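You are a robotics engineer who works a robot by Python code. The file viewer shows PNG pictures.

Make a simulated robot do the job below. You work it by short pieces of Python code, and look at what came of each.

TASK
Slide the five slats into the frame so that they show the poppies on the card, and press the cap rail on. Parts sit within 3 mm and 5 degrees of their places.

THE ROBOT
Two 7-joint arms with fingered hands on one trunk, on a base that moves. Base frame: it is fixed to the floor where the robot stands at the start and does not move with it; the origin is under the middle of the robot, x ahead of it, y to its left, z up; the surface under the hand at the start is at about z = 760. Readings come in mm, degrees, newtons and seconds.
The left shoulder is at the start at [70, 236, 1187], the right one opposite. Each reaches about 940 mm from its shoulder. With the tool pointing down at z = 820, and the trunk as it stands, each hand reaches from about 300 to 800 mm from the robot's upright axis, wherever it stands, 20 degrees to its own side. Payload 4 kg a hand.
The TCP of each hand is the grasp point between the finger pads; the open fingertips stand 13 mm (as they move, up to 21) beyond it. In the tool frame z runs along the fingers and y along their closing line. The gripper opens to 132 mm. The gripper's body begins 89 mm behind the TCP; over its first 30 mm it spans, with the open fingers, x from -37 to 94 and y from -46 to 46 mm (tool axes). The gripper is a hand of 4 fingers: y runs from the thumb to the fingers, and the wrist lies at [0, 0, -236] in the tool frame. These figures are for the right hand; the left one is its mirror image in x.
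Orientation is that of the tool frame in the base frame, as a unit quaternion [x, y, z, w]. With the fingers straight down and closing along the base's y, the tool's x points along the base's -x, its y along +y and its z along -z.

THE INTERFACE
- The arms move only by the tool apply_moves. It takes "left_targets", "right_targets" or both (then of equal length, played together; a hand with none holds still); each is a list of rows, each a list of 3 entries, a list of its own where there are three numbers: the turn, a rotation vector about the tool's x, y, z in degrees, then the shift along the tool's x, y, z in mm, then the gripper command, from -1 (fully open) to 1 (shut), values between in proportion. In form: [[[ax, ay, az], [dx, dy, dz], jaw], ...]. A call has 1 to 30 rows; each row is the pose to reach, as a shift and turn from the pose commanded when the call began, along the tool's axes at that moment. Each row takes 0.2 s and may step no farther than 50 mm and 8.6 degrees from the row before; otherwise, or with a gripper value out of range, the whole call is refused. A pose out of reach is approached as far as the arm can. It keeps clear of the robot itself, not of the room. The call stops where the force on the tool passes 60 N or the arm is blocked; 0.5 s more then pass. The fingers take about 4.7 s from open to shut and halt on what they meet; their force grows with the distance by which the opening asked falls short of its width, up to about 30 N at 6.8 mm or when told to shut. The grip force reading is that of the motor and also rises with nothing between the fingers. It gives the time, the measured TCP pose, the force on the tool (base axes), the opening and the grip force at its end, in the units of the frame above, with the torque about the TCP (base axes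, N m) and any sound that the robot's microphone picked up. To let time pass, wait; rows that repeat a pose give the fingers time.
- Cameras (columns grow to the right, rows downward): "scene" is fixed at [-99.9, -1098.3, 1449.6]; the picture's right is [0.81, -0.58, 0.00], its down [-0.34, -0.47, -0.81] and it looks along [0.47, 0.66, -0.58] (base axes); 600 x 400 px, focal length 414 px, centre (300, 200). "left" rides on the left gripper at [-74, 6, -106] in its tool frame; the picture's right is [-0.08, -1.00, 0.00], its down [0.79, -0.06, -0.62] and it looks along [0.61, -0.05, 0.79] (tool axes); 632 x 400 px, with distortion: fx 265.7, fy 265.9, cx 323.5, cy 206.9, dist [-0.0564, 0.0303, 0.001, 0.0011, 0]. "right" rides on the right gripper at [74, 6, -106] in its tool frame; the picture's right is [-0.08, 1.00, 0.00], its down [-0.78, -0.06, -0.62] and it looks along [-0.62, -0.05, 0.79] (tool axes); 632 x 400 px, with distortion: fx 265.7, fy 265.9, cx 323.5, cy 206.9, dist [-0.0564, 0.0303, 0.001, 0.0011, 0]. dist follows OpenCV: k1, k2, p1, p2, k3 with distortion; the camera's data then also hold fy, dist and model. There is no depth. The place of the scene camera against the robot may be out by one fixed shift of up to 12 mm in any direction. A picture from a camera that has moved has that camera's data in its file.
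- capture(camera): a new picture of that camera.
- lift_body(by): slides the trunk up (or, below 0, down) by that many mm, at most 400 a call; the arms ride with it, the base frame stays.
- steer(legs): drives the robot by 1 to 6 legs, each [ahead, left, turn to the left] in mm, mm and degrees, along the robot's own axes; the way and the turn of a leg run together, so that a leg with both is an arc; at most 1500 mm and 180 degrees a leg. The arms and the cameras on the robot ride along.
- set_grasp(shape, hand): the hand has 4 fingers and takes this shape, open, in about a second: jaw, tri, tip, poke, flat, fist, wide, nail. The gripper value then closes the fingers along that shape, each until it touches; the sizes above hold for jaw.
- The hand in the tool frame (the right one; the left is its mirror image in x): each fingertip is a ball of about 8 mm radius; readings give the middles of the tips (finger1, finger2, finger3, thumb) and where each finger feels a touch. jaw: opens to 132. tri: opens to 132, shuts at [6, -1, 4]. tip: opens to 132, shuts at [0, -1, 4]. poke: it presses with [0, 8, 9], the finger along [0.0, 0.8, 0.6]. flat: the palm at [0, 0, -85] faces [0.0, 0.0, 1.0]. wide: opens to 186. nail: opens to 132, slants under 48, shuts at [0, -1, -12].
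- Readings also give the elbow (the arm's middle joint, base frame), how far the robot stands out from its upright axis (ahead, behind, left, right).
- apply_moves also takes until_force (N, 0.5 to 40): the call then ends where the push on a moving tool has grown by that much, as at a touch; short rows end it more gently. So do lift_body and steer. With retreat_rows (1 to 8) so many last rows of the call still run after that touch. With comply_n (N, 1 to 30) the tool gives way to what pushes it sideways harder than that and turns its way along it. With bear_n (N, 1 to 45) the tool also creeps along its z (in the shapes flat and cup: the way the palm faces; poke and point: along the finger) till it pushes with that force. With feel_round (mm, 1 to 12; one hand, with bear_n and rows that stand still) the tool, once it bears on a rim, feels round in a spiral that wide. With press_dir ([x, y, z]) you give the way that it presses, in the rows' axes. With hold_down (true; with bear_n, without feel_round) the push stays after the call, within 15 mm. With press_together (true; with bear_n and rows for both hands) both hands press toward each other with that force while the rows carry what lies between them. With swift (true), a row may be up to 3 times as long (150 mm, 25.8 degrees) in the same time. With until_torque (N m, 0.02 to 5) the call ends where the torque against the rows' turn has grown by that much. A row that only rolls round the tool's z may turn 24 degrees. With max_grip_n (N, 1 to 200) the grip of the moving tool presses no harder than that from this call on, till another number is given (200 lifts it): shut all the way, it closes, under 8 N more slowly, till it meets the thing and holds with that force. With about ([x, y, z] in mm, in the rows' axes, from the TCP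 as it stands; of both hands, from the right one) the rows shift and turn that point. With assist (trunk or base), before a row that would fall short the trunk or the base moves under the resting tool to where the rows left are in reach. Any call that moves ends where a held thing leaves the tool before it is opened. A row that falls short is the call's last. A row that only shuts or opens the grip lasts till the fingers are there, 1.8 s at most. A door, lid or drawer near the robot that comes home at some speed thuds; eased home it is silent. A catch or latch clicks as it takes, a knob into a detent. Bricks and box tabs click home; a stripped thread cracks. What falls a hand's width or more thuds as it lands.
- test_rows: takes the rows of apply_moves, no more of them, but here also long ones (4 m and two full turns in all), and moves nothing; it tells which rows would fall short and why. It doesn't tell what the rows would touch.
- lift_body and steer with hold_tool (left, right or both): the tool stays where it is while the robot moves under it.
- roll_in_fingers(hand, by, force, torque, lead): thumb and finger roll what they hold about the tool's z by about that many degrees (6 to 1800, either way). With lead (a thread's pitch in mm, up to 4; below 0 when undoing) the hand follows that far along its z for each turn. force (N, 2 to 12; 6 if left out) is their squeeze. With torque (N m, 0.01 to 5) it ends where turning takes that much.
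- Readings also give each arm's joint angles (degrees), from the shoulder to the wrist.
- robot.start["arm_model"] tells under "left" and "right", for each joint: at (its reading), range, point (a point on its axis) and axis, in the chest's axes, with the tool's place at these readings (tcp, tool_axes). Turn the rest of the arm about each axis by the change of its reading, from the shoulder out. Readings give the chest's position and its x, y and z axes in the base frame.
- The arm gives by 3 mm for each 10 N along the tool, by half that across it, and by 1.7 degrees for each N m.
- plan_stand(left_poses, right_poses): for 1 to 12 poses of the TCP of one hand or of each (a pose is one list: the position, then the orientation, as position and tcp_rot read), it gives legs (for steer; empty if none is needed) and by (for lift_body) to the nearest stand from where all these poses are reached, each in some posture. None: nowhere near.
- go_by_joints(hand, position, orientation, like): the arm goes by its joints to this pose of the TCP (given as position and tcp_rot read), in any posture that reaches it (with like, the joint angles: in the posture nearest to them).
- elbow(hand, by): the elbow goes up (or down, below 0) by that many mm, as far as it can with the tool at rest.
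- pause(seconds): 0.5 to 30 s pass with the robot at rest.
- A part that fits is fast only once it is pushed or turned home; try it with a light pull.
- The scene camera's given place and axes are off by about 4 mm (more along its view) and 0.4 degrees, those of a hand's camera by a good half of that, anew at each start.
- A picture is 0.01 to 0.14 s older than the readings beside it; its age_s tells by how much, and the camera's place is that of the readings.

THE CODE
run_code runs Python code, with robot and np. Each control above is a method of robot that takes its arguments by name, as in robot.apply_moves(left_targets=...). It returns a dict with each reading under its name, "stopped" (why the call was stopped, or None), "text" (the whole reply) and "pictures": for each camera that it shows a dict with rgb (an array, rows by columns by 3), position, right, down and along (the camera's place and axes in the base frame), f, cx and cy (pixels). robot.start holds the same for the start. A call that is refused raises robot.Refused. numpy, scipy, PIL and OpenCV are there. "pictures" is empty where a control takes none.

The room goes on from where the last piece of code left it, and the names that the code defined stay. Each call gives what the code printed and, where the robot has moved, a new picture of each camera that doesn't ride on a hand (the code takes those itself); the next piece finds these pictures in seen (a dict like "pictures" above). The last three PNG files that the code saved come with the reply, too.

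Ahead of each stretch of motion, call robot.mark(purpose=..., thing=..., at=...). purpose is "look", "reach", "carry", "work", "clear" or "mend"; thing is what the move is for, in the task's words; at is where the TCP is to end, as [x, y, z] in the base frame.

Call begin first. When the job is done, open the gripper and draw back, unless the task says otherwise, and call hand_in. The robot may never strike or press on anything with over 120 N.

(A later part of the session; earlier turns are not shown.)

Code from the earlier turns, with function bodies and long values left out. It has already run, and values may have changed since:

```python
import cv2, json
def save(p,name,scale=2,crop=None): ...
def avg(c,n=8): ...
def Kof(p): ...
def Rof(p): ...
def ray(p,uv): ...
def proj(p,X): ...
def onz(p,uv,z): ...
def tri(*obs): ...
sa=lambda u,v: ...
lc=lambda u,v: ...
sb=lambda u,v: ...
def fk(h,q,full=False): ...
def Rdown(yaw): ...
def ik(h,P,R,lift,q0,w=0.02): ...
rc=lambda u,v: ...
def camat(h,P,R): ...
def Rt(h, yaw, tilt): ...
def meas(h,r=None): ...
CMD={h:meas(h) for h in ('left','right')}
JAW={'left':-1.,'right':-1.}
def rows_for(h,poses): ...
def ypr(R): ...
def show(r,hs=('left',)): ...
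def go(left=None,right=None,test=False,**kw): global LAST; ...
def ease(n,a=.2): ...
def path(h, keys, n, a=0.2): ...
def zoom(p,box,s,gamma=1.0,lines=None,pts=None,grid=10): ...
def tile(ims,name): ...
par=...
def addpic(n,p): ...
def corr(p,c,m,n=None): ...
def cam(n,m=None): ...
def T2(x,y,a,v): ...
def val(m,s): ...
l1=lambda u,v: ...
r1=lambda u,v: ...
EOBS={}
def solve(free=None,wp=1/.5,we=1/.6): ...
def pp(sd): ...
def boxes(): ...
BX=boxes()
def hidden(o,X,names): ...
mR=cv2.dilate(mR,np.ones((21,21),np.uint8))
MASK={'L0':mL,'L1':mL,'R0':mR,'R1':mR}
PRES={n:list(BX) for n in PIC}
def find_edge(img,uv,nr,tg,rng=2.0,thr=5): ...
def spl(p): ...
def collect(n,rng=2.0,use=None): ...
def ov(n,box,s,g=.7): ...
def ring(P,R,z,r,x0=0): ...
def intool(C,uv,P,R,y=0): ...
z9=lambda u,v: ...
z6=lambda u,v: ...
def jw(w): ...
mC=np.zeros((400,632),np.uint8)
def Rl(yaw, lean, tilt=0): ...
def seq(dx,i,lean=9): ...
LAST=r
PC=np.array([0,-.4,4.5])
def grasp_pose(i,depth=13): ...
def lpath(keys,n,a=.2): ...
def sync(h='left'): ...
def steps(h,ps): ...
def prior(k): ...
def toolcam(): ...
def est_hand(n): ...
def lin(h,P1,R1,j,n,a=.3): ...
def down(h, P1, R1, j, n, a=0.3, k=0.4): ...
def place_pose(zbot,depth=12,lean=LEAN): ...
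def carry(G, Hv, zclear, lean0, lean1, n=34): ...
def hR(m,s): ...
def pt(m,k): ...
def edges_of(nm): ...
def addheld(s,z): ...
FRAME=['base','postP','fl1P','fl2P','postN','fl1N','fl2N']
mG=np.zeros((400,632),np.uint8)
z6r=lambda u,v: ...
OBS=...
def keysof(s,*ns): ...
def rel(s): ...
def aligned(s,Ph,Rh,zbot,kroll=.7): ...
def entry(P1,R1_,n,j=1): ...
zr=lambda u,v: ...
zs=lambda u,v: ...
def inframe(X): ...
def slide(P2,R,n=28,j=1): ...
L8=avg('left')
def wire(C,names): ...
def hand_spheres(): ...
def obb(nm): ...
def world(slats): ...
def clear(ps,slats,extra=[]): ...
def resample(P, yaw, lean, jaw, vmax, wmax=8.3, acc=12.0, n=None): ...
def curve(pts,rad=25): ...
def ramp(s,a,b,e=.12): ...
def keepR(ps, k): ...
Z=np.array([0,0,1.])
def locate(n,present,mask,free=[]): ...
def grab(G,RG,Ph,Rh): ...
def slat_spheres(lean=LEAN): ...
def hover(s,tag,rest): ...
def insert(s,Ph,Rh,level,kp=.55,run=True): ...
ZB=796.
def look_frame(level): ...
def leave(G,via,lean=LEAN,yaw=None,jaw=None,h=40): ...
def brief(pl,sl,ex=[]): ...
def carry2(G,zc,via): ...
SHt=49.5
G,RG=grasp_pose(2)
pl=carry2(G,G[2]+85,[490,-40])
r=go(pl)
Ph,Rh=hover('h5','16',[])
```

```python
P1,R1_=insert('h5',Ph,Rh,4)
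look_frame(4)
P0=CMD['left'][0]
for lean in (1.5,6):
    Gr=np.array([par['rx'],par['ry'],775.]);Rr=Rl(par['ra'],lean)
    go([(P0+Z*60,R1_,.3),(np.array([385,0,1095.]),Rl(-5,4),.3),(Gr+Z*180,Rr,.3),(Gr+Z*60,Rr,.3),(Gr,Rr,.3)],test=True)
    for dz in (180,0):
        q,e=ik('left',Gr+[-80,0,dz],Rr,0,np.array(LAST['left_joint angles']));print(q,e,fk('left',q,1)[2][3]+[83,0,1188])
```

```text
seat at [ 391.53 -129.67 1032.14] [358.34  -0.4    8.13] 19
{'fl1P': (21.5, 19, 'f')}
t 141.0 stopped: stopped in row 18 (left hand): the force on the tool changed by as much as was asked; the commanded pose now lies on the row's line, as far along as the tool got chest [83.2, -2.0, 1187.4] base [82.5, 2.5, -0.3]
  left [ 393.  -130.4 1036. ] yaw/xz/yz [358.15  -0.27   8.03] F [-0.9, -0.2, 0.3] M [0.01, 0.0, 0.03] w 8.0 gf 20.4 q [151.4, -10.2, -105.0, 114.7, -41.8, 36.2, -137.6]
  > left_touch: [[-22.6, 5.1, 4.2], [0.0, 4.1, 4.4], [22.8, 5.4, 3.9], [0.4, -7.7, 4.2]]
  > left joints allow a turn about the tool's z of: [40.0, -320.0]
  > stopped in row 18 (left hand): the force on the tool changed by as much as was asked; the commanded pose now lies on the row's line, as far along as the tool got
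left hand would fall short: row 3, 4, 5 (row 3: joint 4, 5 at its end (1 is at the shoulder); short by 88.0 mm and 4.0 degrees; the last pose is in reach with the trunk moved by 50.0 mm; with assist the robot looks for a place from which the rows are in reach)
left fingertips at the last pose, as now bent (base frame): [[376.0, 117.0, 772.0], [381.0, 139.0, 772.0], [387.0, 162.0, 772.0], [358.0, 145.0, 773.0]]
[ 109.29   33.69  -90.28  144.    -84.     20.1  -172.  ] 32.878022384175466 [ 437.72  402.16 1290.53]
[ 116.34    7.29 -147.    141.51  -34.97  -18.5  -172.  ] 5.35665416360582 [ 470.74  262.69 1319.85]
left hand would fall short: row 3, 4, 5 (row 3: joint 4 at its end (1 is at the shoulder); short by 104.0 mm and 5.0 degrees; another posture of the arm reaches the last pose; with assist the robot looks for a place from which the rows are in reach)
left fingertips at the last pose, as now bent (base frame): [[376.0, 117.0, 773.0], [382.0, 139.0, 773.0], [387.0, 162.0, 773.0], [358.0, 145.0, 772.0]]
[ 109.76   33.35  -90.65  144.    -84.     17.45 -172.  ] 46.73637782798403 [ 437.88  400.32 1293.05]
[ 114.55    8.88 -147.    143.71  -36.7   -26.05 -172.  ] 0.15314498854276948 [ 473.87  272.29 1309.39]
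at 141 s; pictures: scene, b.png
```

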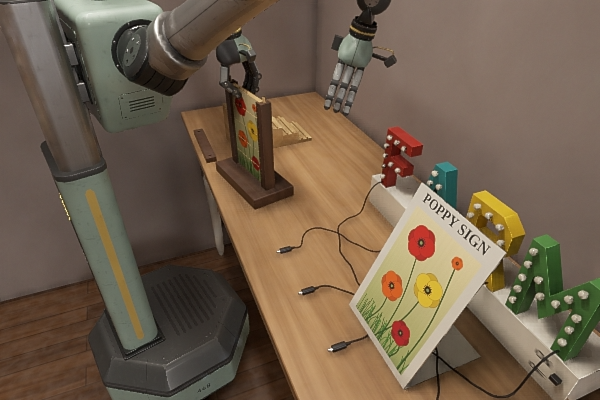

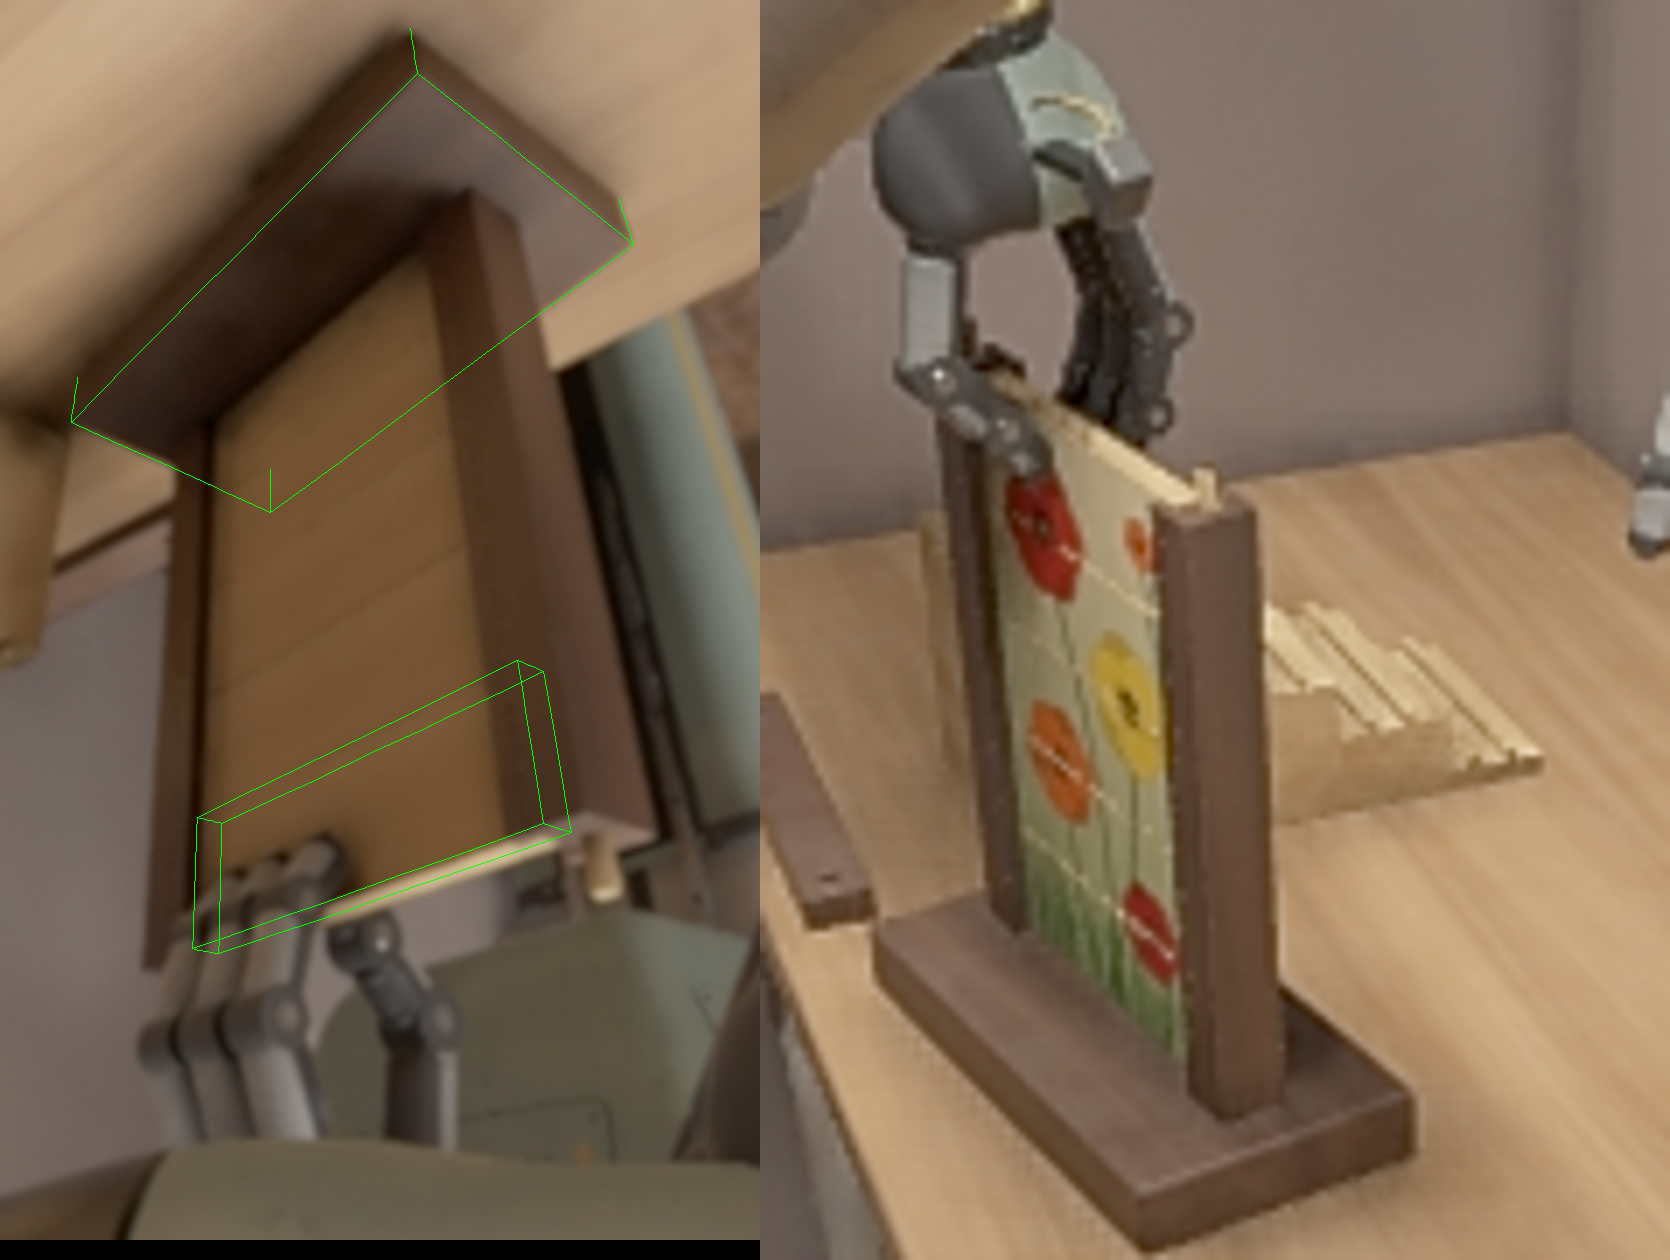

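```python
RY=180+par['ra'];RL=1.5;Rr=Rl(RY,RL);print(par['rz'],par['tz'],RY)
Gr=np.array([par['rx'],par['ry'],par['rz']-5.5])-Rr@PC;ax=Rr[:,0];print(Gr,ax)
def railpath(lift):
    P0,R0_=CMD['left'];y0,_,l0=ypr(R0_);y0-=360
    Pp,s,L=curve([P0,P0+Z*65,[385,-30,1100],Gr+ax*100+[12,0,235],Gr+ax*85+Z*120,Gr+Z*45,Gr+Z*28],20)
    u=ramp(s,L[1]-25,L[3]+30);j=np.interp(s,[0,50,200],[jw(23),jw(23),jw(50)])
    return keepR([(P0,Rl(y0,l0),jw(23))]*2+resample(Pp,y0+(RY-y0)*u,l0+(RL-l0)*u,j,40,8.5,16),3)
pl=railpath(0);brief(pl,['rail','hT']);go(pl[2::2]+pl[-1:],test=True)
q=np.array(LAST['left_joint angles'])
for P,R,_ in pl[::3]+pl[-1:]:
    q,e=ik('left',P+[-80,0,0],R,0,q);print(P.round(0),q.round(0),round(e,1),(fk('left',q,1)[2][3]+[83,0,1188]).round(0))
```

```text
776.5840194224384 764.1228896768073 166.25698404352147
[368.86 142.92 775.59] [-0.24 -0.97  0.  ]
31 (np.float64(39.86710854734948), np.float64(8.494111064446793))
{'postP': (21.0, 18, 't'), 'fl1P': (21.5, 4, 'f'), 'rail': (14.7, 31, 't'), 'hT': (4.6, 1, 't'), 'dowel1': (13.7, 17, 't'), 'step0': (21.7, 30, 't')}
[ 392. -130. 1035.] 358; [ 392. -130. 1035.] 358; [ 392. -130. 1043.] 358; [ 392. -130. 1067.] 358; [ 391. -126. 1093.] 3; [ 391. -118. 1099.] 12; [ 390. -107. 1100.] 20; [ 389.  -95. 1100.] 29; [ 388.  -83. 1100.] 37; [ 388.  -70. 1100.] 46; [ 387.  -58. 1100.] 54; [ 386.  -46. 1100.] 63; [ 385.  -35. 1097.] 71; [ 383.  -25. 1092.] 80; [ 380.  -17. 1085.] 88; [ 377.   -9. 1076.] 97; [ 375.   -2. 1067.] 105; [ 372.    6. 1058.] 113; [ 369.   14. 1048.] 122; [ 366.   21. 1039.] 130; [ 363.   29. 1030.] 139; [ 360.   37. 1021.] 147; [ 358.   42. 1011.] 156; [356.  48. 995.] 164; [353.  52. 958.] 166; [350.  57. 919.] 166; [352.  74. 883.] 166; [359. 103. 857.] 166; [366. 130. 832.] 166; [369. 142. 811.] 166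; [369. 143. 804.] 166; left hand would fall short: row 28, 29, 30 (row 28: joint 4, 5 at its end (1 is at the shoulder); short by 40.0 mm and 0.0 degrees; another posture of the arm reaches the last pose; with assist the robot looks for a place from which the rows are in reach)
left fingertips at the last pose, as now bent (base frame): [[365.0, 166.0, 808.0], [359.0, 144.0, 808.0], [354.0, 121.0, 808.0], [382.0, 138.0, 810.0]]
left hand would fall short: row 13, 14, 15, 16 (row 13: joint 4, 5 at its end (1 is at the shoulder); short by 30.0 mm and 0.0 degrees; another posture of the arm reaches the last pose; with assist the robot looks for a place from which the rows are in reach)
left fingertips at the last pose, as now bent (base frame): [[365.0, 167.0, 801.0], [359.0, 145.0, 801.0], [354.0, 123.0, 800.0], [383.0, 139.0, 802.0]]
[ 392. -130. 1035.] [ 151.  -10. -105.  115.  -42.   36. -138.] 0.0 [ 318.  143. 1479.]
[ 392. -130. 1067.] [ 154.   -8. -104.  113.  -43.   40. -139.] 0.0 [ 305.  155. 1490.]
[ 390. -107. 1100.] [ 155.   -5. -102.  112.  -49.   47. -122.] 0.0 [ 301.  175. 1496.]
[ 388.  -70. 1100.] [ 152.   -1. -101.  115.  -54.   48. -100.] 0.0 [ 316.  201. 1492.]
[ 385.  -35. 1097.] [ 149.    5. -100.  120.  -58.   49.  -77.] 0.0 [ 333.  235. 1484.]
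[ 377.   -9. 1076.] [144.   9. -99. 125. -59.  45. -51.] 0.0 [ 356.  262. 1467.]
[ 369.   14. 1048.] [139.  14. -98. 131. -59.  40. -24.] 0.0 [ 376.  288. 1448.]
[ 360.   37. 1021.] [136.  18. -99. 138. -59.  35.   3.] 0.0 [ 389.  312. 1430.]
[353.  52. 958.] [ 129.   17. -105.  143.  -58.   21.   24.] 0.0 [ 419.  305. 1397.]
[359. 103. 857.] [ 93.  26. -97. 144. -84.  -2.  14.] 1.8 [ 475.  359. 1202.]
[369. 143. 804.] [  86.   35. -104.  141.  -82.  -13.    2.] 0.0 [ 451.  408. 1163.]
[369. 143. 804.] [  86.   35. -104.  141.  -82.  -13.    2.] 0.0 [ 451.  408. 1163.]
at 141 s; pictures: scene
```

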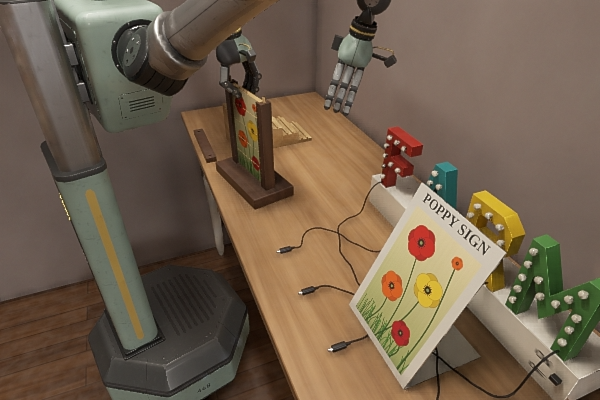

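```python
def railpath(P0):
    R0_=CMD['left'][1];y0,_,l0=ypr(R0_);y0-=360
    Pp,s,L=curve([P0,[385,-5,1105],Gr+ax*90+[16,0,230],Gr+ax*55+Z*130,Gr+Z*55,Gr+Z*28],20)
    u=ramp(s,0,L[2]+30);j=np.interp(s,[0,150],[jw(23),jw(50)])
    return keepR(resample(Pp,y0+(RY-y0)*u,l0+(RL-l0)*u,j,34,8.5,14),0)
P0=CMD['left'][0]
pl=railpath(P0+Z*100);print(len(pl))
go([(P-Z*100,R,j) for P,R,j in pl],test=True)
go([(P-Z*100,R,j) for P,R,j in pl[1::2]]+[(Gr-Z*102,Rr,.3)],test=True)
sv=CMD['left'];CMD['left']=(P0+Z*100,sv[1]);clear(pl,['rail','hT']);print(steps('left',pl));CMD['left']=sv
q=np.array(LAST['left_joint angles'])
for P,R,_ in pl[::3]+pl[-1:]:
    q,e=ik('left',P+[-80,0,0],R,100,q);print(P.round(0),q.round(0),round(e,1),(fk('left',q,1)[2][3]+[83,0,1288]).round(0))
```

```text
29
every row is in reach
left fingertips at the last pose, as now bent (base frame): [[365.0, 167.0, 701.0], [360.0, 145.0, 701.0], [354.0, 123.0, 700.0], [383.0, 139.0, 702.0]]
every row is in reach
left fingertips at the last pose, as now bent (base frame): [[365.0, 168.0, 671.0], [359.0, 145.0, 671.0], [354.0, 123.0, 670.0], [383.0, 139.0, 672.0]]
{'rail': (14.7, 29, 't'), 'step0': (21.7, 28, 't')}
(np.float64(33.18123379710891), np.float64(8.301951990093912))
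[ 391. -123. 1133.] [ 151.  -10. -105.  116.  -42.   35. -137.] 0.0 [ 319.  148. 1580.]
[ 389.  -84. 1124.] [ 149.   -6. -106.  121.  -45.   35. -118.] 0.0 [ 333.  169. 1577.]
[ 387.  -49. 1116.] [ 146.   -2. -106.  124.  -49.   35.  -95.] 0.0 [ 350.  192. 1570.]
[ 385.  -15. 1106.] [ 143.    3. -107.  128.  -51.   34.  -73.] 0.0 [ 367.  222. 1560.]
[ 380.    9. 1082.] [ 138.    6. -109.  132.  -51.   30.  -49.] 0.0 [ 388.  242. 1542.]
[ 374.   27. 1052.] [ 133.    8. -111.  136.  -51.   24.  -25.] 0.0 [ 408.  257. 1521.]
[ 367.   46. 1022.] [ 129.   10. -114.  139.  -51.   16.   -1.] 0.0 [ 425.  271. 1499.]
[361.  66. 974.] [ 123.   11. -120.  142.  -51.    5.   20.] 0.0 [ 448.  273. 1463.]
[360. 105. 884.] [ 110.   12. -133.  139.  -48.  -12.   11.] 0.0 [ 481.  282. 1385.]
[369. 143. 810.] [ 100.   16. -143.  131.  -43.  -21.   -3.] 0.0 [ 487.  312. 1324.]
[369. 143. 804.] [  99.   16. -144.  130.  -42.  -21.   -3.] 0.0 [ 488.  312. 1318.]
at 141 s; pictures: scene
```

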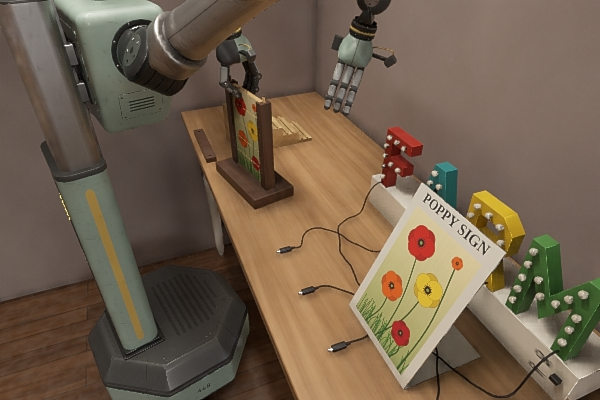

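```python
robot.mark(purpose='clear',thing='top slat',at=(P0+Z*100).round(1).tolist())
r=go([(*CMD['left'],jw(23))])
assert r['left_gripper_width']>18
r=robot.lift_body(by=100);LAST=r;show(r,('left','right'))
CMD['left']=(P0+Z*100,CMD['left'][1]);sync('right')
assert np.linalg.norm(meas('left')[0]-CMD['left'][0])<6
robot.mark(purpose='reach',thing='cap rail',at=Gr.round(1).tolist())
r=go(pl);print(r['left_fingertips'])
L17=avg('left');addpic('L17',L17);PRES['L17']=FRAME+['rail'];MASK['L17']=cv2.dilate(mC,np.ones((5,5),np.uint8))
R17=avg('right');addpic('R17',R17);PRES['R17']=FRAME;MASK['R17']=mR
ov('L17',(0,0,632,400),2.5).save('a.png')
tile([ov('R17',(250,50,440,320),4),zoom(avg('scene'),(170,30,330,210),6,.7,grid=0)],'b.png')
```

```text
t 142.3 stopped: None chest [83.4, -2.0, 1187.5] base [82.5, 2.5, -0.3]
  left [ 391.8 -130.9 1035.1] yaw/xz/yz [358.15  -0.27   8.03] F [-0.2, 0.0, 0.5] M [0.02, -0.03, 0.0] w 22.9 gf 0.0 q [151.4, -10.2, -104.9, 114.9, -41.8, 36.0, -137.5]
  > left_mean force: [-0.07, 0.12, 0.57]
  > right_mean force: [0.0, 0.1, -0.14]
  > left joints allow a turn about the tool's z of: [40.0, -320.0]
t 144.1 stopped: None chest [82.8, -3.2, 1287.5] base [82.5, 2.5, -0.3]
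  left [ 392.9 -131.9 1134.8] yaw/xz/yz [358.15  -0.28   7.87] F [0.1, 0.0, 0.5] M [0.03, -0.02, 0.01] w 22.9 gf 0.1 q [151.2, -10.2, -105.0, 115.0, -41.8, 35.8, -137.4]
  right [ 558.8 -340.3 1154.3] yaw/xz/yz [222.09 -14.19   0.02] F [-0.5, -0.1, 0.3] M [0.0, 0.04, -0.01] w 132.0 gf 0.2 q [145.4, 45.7, -143.1, 98.2, -78.4, 47.7, -93.8]
t 150.2 stopped: None chest [84.3, -0.2, 1286.8] base [82.5, 2.5, -0.3]
  left [370.8 143.9 804.9] yaw/xz/yz [165.95  -0.46   1.53] F [0.1, 0.3, 0.5] M [0.02, -0.02, -0.03] w 48.1 gf 0.1 q [86.5, 27.9, -126.7, 130.2, -61.5, -24.9, -7.3]
  > left joints allow a turn about the tool's z of: [170.0, -180.0]
[[-23.9, 32.2, 7.2], [0.0, 32.6, 5.6], [22.9, 32.9, 6.2], [0.4, -34.1, 3.3]]
at 150 s; pictures: scene, a.png, b.png
```

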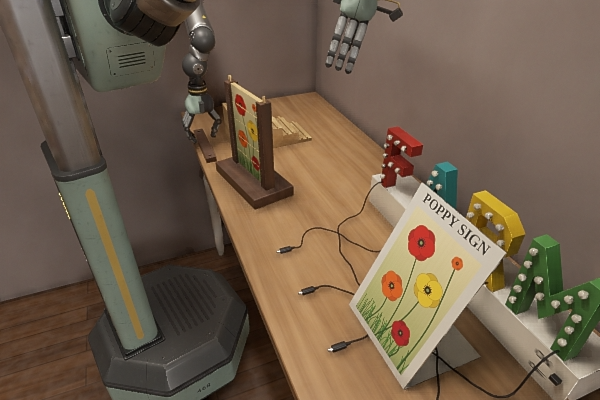

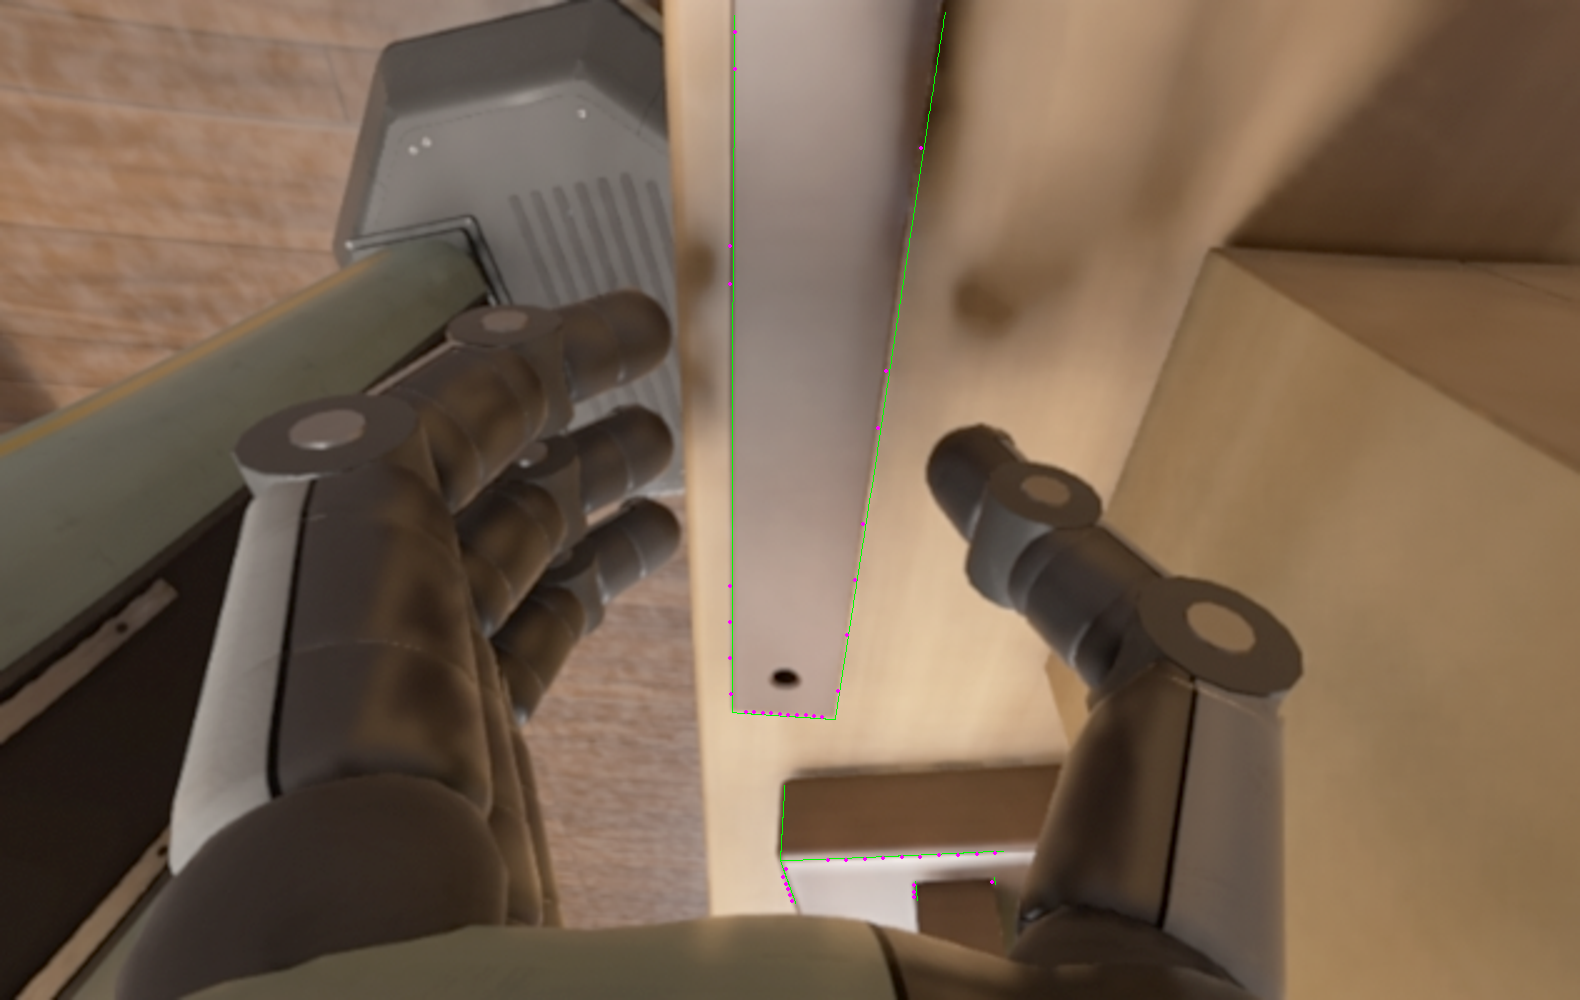

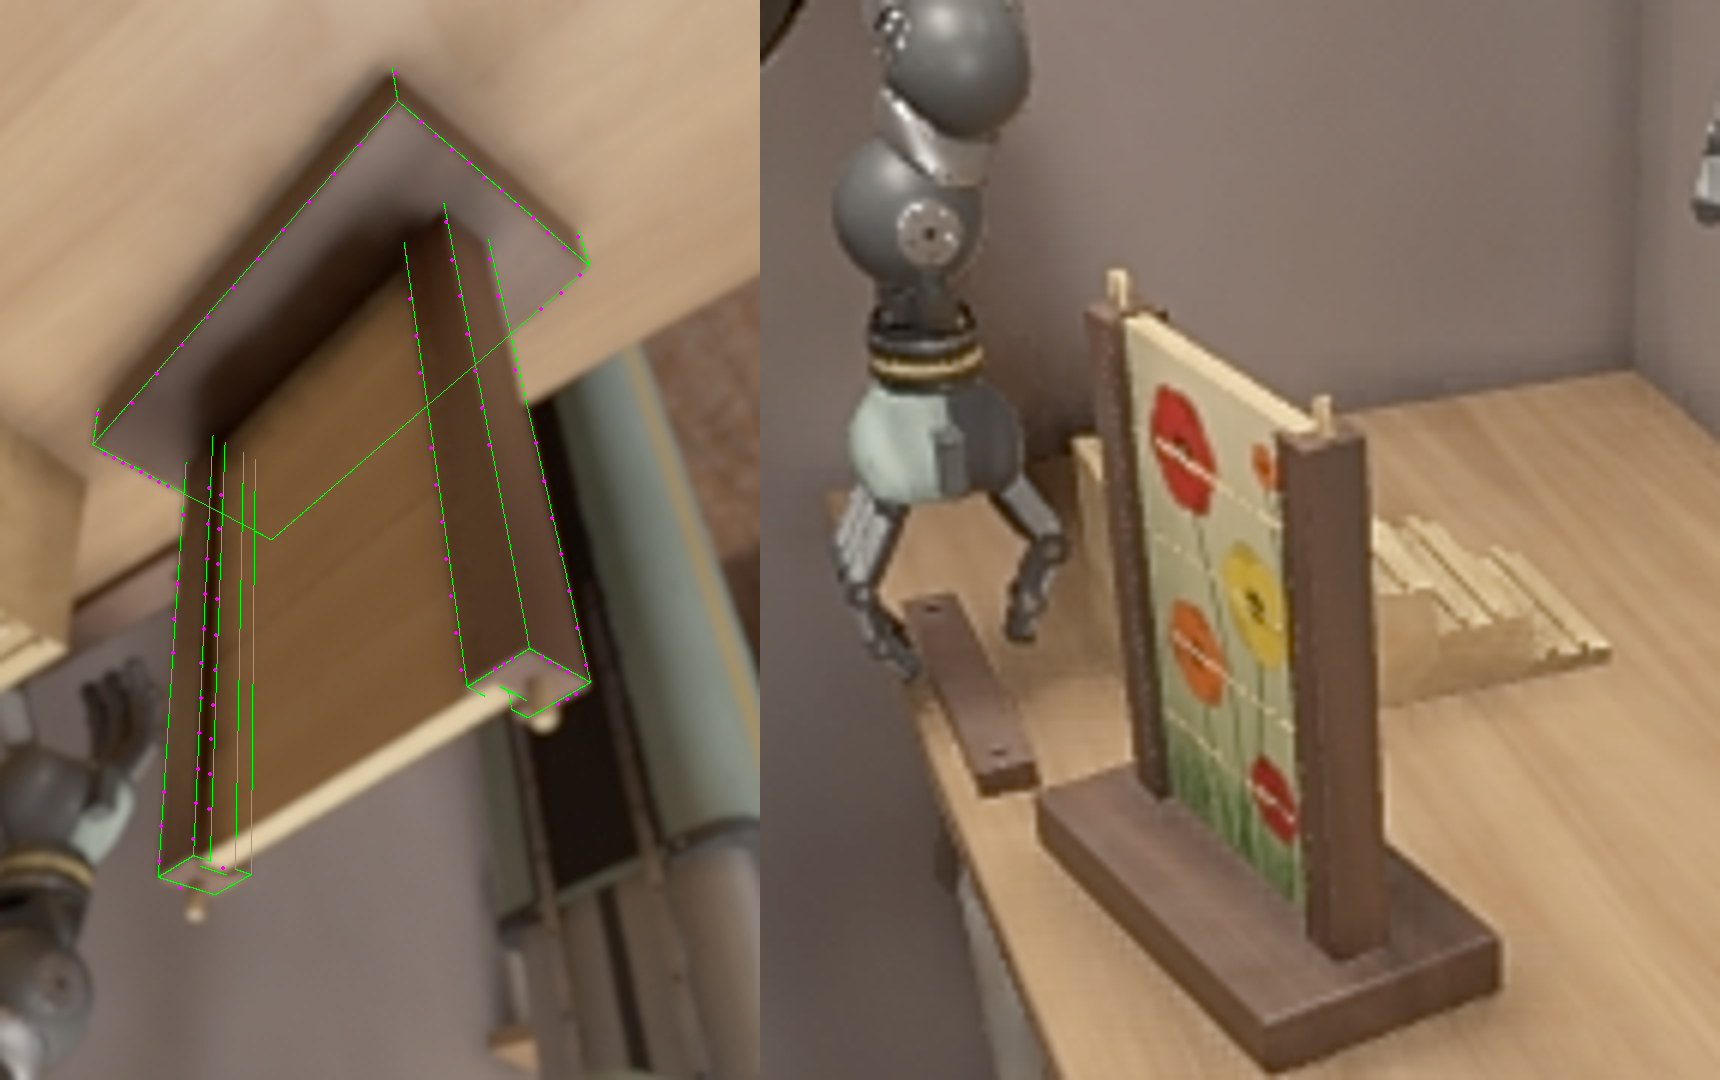

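```python
def blob(p,uv,rad,dark=True):
    g=p['rgb'].astype(float).mean(2);u=np.array(uv,float)
    for _ in range(4):
        yy,xx=np.mgrid[:g.shape[0],:g.shape[1]];d=np.hypot(xx-u[0],yy-u[1]);bg=np.median(g[(d>rad)&(d<rad+2)])
        w=((bg-g) if dark else (g-bg))*(d<=rad);w=np.clip(w/w.max(),0,.5);w[w<.1]=0;u=np.array([(w*xx).sum(),(w*yy).sum()])/w.sum()
    return u
hc=blob(L17,r1(785,678),8);print(hc)
OBS+=[('L17',('r',0,'-yd','rz'),tuple(hc))]*3
BX['wall']=('f',(-6,6),('-yg','yg'),('fzb',1045.5))
_eo=edges_of
def edges_of(nm): return [] if nm=='wall' else _eo(nm)
PRES['R17']=FRAME+['wall']
addpic('L8',L8);PRES['L8']=FRAME+['rail'];m8=mG.copy();m8[:285,298:345]=1;m8[:170,300:362]=1;MASK['L8']=m8
for n in ('L17','R17','L8'):collect(n,2.5)
ks=[f'p{n}{k}' for n in ('L17','R17','L8') for k in range(6)]+['rx','ry','ra','rw','rl','rz','yd']
sd=solve(ks,wp=1)
for n in ('L17','R17','L8'):collect(n,1.5)
sd=solve(ks,wp=1);pp(sd)
Ph,Rh=est_hand('L17');print(Ph,ypr(Rh),est_hand('L8')[0])
C=cam('L8');ls=[proj(C,[pt(par,('r','-rw','-rl',z)),pt(par,('r','rw','-rl',z))]) for z in (par['rz'],par['rz']-14,par['rz']-18)]
C7=cam('L17');l2=[proj(C7,np.linspace(pt(par,('f','-bx','by',z)),pt(par,('f','bx','by',z)),10)) for z in (par['fzb'],764,760)]
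a=np.linspace(0,6.29,30);l2.append(proj(C7,[pt(par,('r',4.5*np.cos(t),-par['yd']+4.5*np.sin(t),'rz')) for t in a]))
tile([zoom(L8,(335,265,395,325),13,.8,lines=ls,pts=proj(C,pt(par,('r',0,'-yd','rz')))),zoom(L17,(280,255,380,355),8,.8,lines=l2+wire(C7,['rail']))],'a.png')
```

```text
[313.53 271.14]
rms 0.6078902707035866 4821
rms 0.5781722027231154 4811
rx=369.12±0.11  ry=143.09±0.18  ra=-13.66±0.06  rw=16.93±0.06  rl=112.87±0.19  rz=776.33±0.19  yd=94.28±0.37
[369.7  142.78 802.23] (np.float64(166.14267044054816), np.float64(-0.532808637120396), np.float64(1.5647893834474014)) [ 390.94 -130.97  836.31]
at 150 s; pictures: a.png
```

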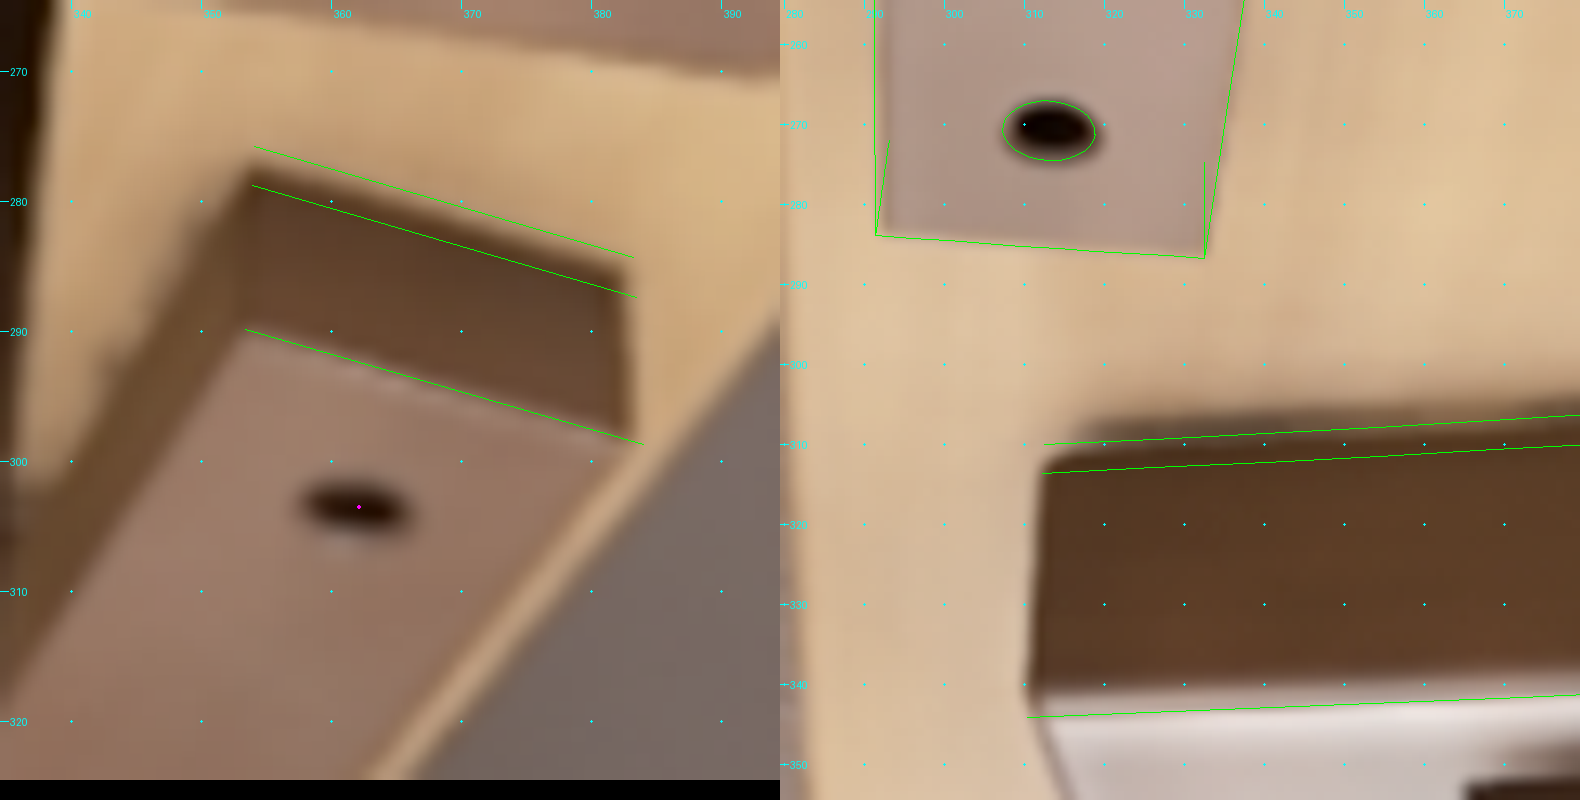

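```python
par['tz']=760.6
RY=180+par['ra'];RL=3.2;Rr=Rl(RY,RL);PCr=np.array([0,-.5,4.4])
Gr=np.array([par['rx'],par['ry'],770.0])-Rr@PCr;print(Gr)
CMD['left']=(Ph,Rh)
r=go(down('left',Gr,Rr,JAW['left'],7),until_force=4)
if r['stopped']: CMD['left']=(np.r_[Gr[:2],r['left_position'][2]-1.5],Rr)
r=go([(*CMD['left'],1)]*2,max_grip_n=28);print(r['left_fingertips'])
L18=avg('left');addpic('L18',L18);PRES['L18']=FRAME+['rail'];MASK['L18']=MASK['L17']
ov('L18',(0,0,632,400),2.5).save('a.png');EOBS['L18']=[]
zoom(avg('scene'),(170,80,250,180),10,.7,grid=0).save('b.png')
```

```text
[368.87 143.15 774.42]
t 151.9 stopped: None chest [84.2, 0.0, 1286.8] base [82.5, 2.5, -0.3]
  left [370.  142.6 778. ] yaw/xz/yz [166.51   0.29   3.15] F [1.0, -0.4, 0.3] M [0.0, 0.02, 0.03] w 48.1 gf 0.1 q [83.0, 28.1, -127.5, 125.5, -58.5, -24.8, -11.9]
  > left joints allow a turn about the tool's z of: [160.0, -190.0]
t 153.6 stopped: None chest [84.1, 0.0, 1286.8] base [82.5, 2.5, -0.3]
  left [370.  142.7 777.9] yaw/xz/yz [166.42   0.2    3.08] F [0.4, -0.2, -0.4] M [-0.02, -0.02, -0.02] w 28.9 gf 28.0 q [83.0, 28.1, -127.6, 125.5, -58.5, -24.8, -12.0]
  > left_mean force: [-0.11, 0.08, 0.02]
  > left_touch: [[-23.3, 14.9, 5.2], [0.6, 14.4, 5.1], [23.0, 14.8, 5.8], [0.0, -19.3, 3.1]]
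  > right_mean force: [0.08, -0.07, 0.06]
  > left joints allow a turn about the tool's z of: [160.0, -190.0]
[[-23.3, 20.1, 4.0], [0.5, 21.5, 5.5], [22.6, 20.8, 5.0], [0.0, -24.6, 2.4]]
at 154 s; pictures: scene, a.png, b.png
```

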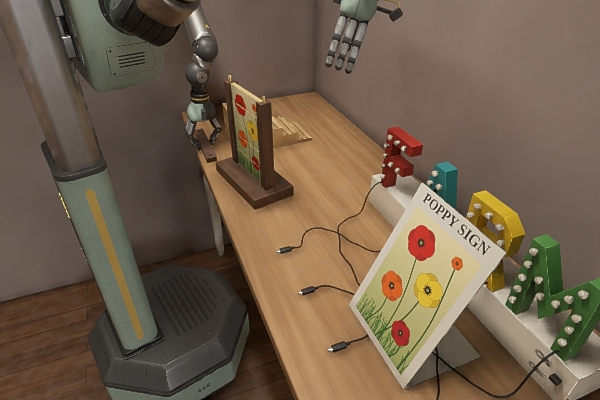

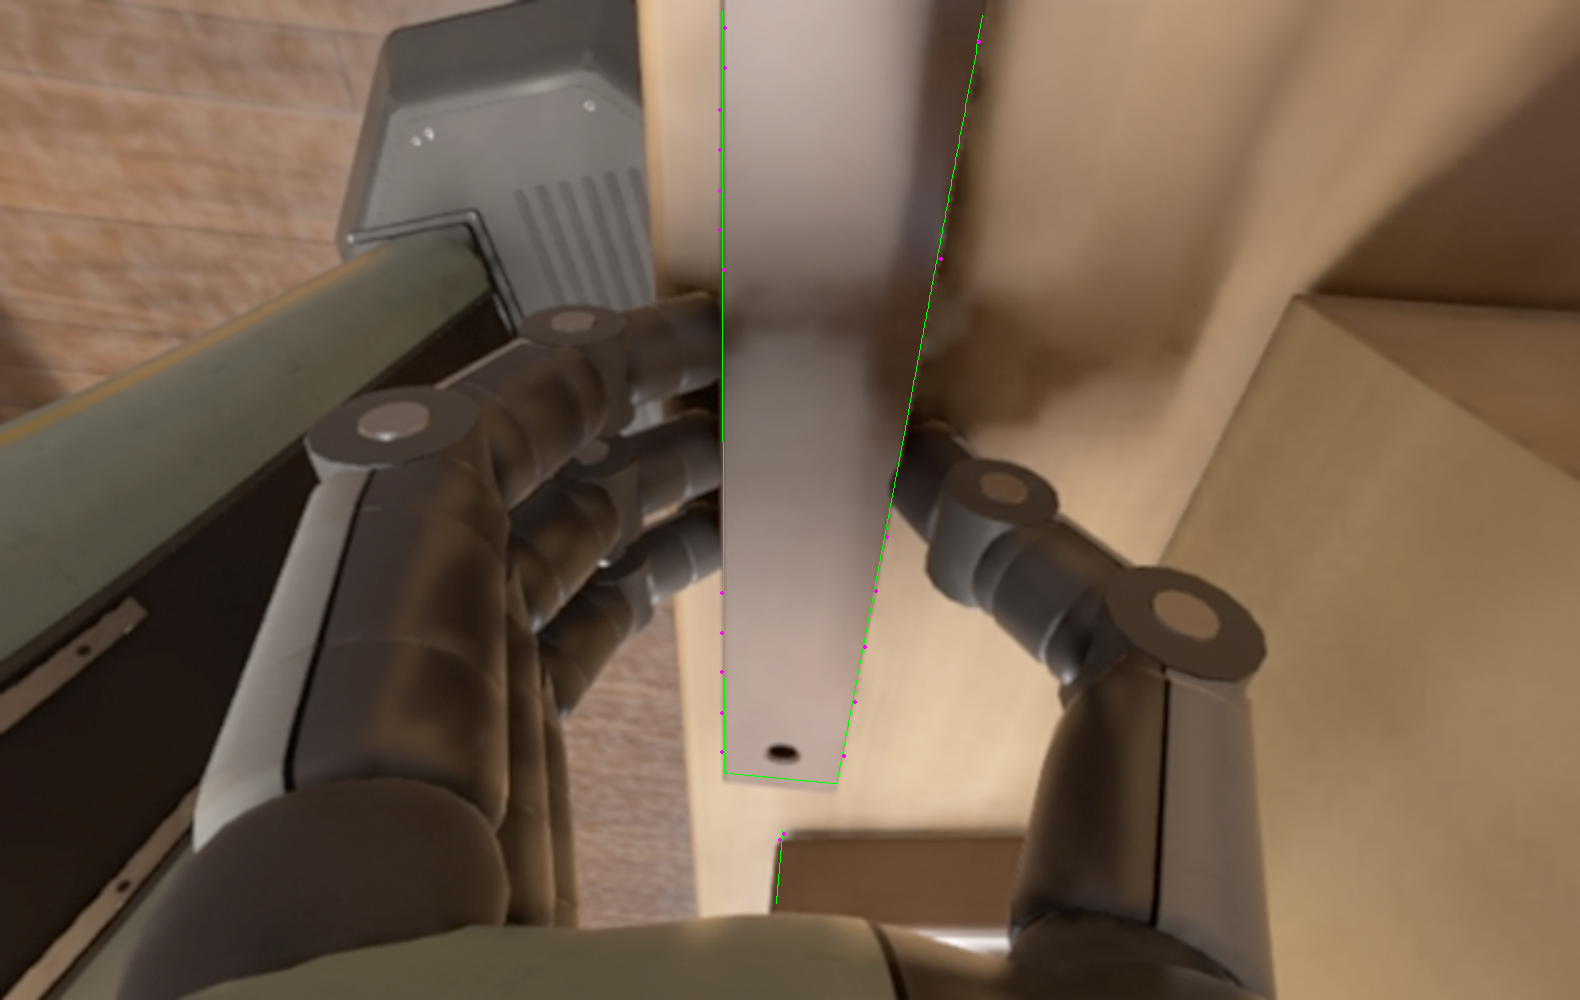

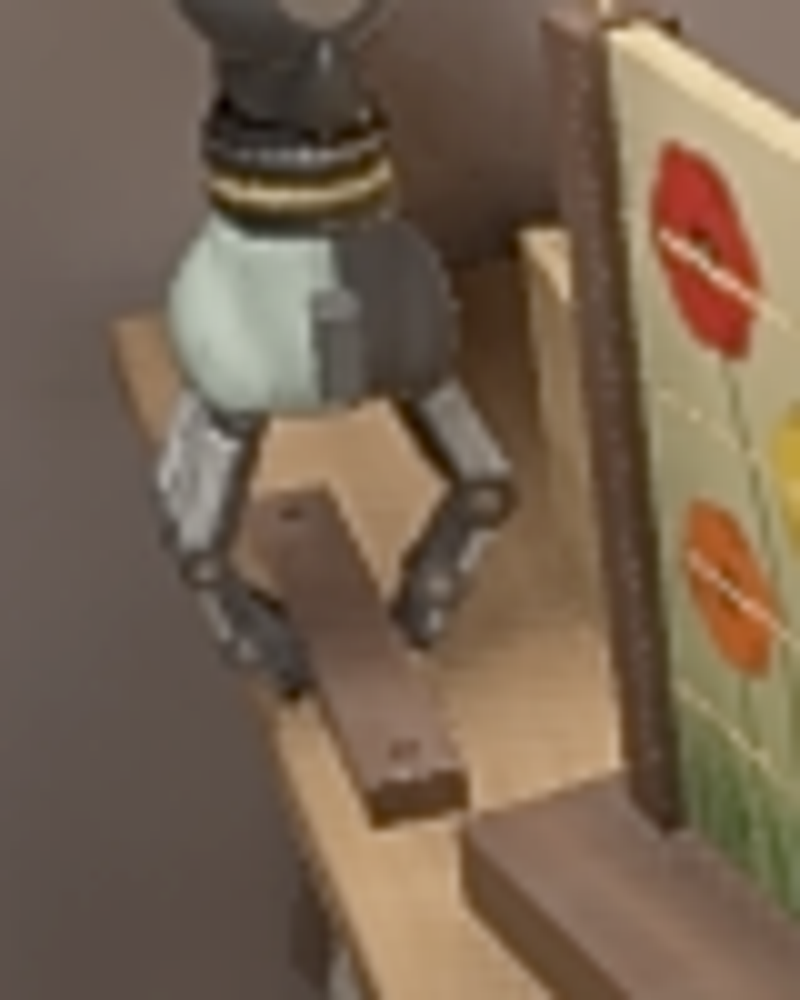

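```python
OBS+=[('L18',('r',0,'-yd','rz'),tuple(blob(L18,r1(783,753),8)))]*3
m18=mC.copy();MASK['L18']=m18
ks=[f'pL18{k}' for k in range(6)]
for rg in (4,2):collect('L18',rg);solve(ks,wp=1)
Ph,Rh=est_hand('L18');print(Ph,ypr(Rh),'rail top in tool',Rh.T@(pt(par,('r',0,0,'rz'))-Ph))
RS=[(Rr.T@(pt(par,('r',x,y,768.5))-Gr),8,'rail') for x in (-9,9) for y in np.linspace(-105,105,22)]
FY=180+par['fa'];Hr=np.array([par['fx'],par['fy'],par['zd']+6+(770.5-760.6)])-Rl(FY,RL)@PCr
Pp,s,L=curve([Gr,Gr+Z*60,[378,118,930],[402,95,1020],[402,78,1108],np.r_[Hr[:2],1112],Hr],20)
u=ramp(s,L[3],L[5]-20)
pl=resample(Pp,RY+(FY-RY)*u,RL+0*u,1,30,8,8);brief(pl,['wall'],RS)
```

```text
rms 0.5948801428723866 4840
rms 0.5937363964093705 4843
[368.4  144.49 775.36] (np.float64(166.79307250002782), np.float64(0.2789141785189846), np.float64(3.350788677183295)) rail top in tool [ 1.2  -0.96 -1.02]
24 (np.float64(29.350545367765378), np.float64(1.5964429921901944))
{'postP': (22.1, 24, 'rail'), 'fl1P': (22.2, 24, 'rail'), 'fl2P': (22.2, 24, 'rail'), 'postN': (22.1, 24, 'rail'), 'fl1N': (22.2, 24, 'rail'), 'fl2N': (22.2, 24, 'rail'), 'wall': (24.2, 24, 'rail'), 'dowel1': (7.0, 24, 'rail'), 'dowel-1': (7.0, 24, 'rail'), 'step0': (17.2, 5, 't')}
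[369. 143. 778.] 166; [369. 143. 790.] 166; [369. 143. 809.] 166; [369. 142. 835.] 166; [372. 135. 864.] 166; [374. 128. 892.] 166; [377. 121. 921.] 166; [383. 113. 948.] 166; [390. 106. 976.] 166; [ 398.   99. 1003.] 166; [ 402.   93. 1032.] 166; [ 402.   87. 1061.] 167; [ 402.   82. 1089.] 169; [ 401.   62. 1108.] 170; [ 400.   32. 1109.] 172; [ 398.    3. 1109.] 173; [ 397.  -26. 1110.] 174; [ 395.  -55. 1110.] 176; [ 393.  -85. 1111.] 177; [ 392. -114. 1111.] 178; [ 390. -141. 1111.] 178; [ 390. -154. 1099.] 178; [ 390. -155. 1087.] 178; [ 390. -155. 1083.] 178; every row is in reach
left fingertips at the last pose, as now bent (base frame): [[371.0, -129.0, 1084.0], [369.0, -152.0, 1084.0], [369.0, -175.0, 1085.0], [415.0, -153.0, 1084.0]]
at 154 s; pictures: scene
```

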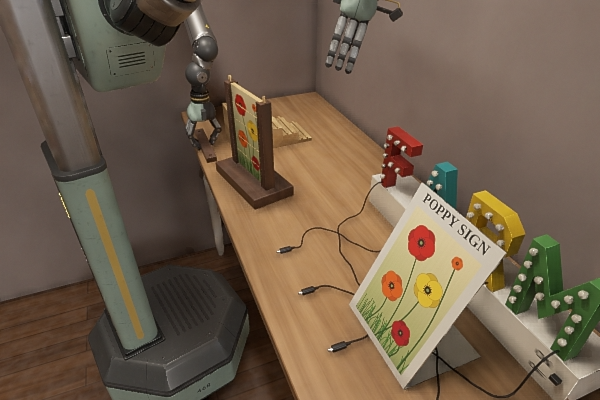

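```python
robot.mark(purpose='carry',thing='cap rail',at=(Hr-Z*22).round(1).tolist())
r=go(pl)
L19=avg('left');R19=avg('right');S19=avg('scene')
save(L19,'a.png',2.5)
tile([zoom(R19,(270,190,440,330),6,.7,grid=10),zoom(S19,(200,20,300,140),7,.7,grid=10)],'b.png')
```

```text
t 158.7 stopped: None chest [83.4, -3.1, 1287.0] base [82.5, 2.5, -0.3]
  left [ 390.8 -152.6 1089. ] yaw/xz/yz [177.96   0.3    3.32] F [-0.8, 0.6, -1.3] M [0.0, -0.02, 0.02] w 28.9 gf 28.1 q [123.3, -11.5, -95.7, 104.0, -66.8, 31.0, 28.4]
  > left_touch: [[-22.3, 14.7, 5.0], [-0.3, 15.3, 5.9], [22.3, 15.1, 4.5], [-0.1, -19.1, 2.7]]
  > left joints allow a turn about the tool's z of: [140.0, -140.0]
at 159 s; pictures: scene, a.png, b.png
```

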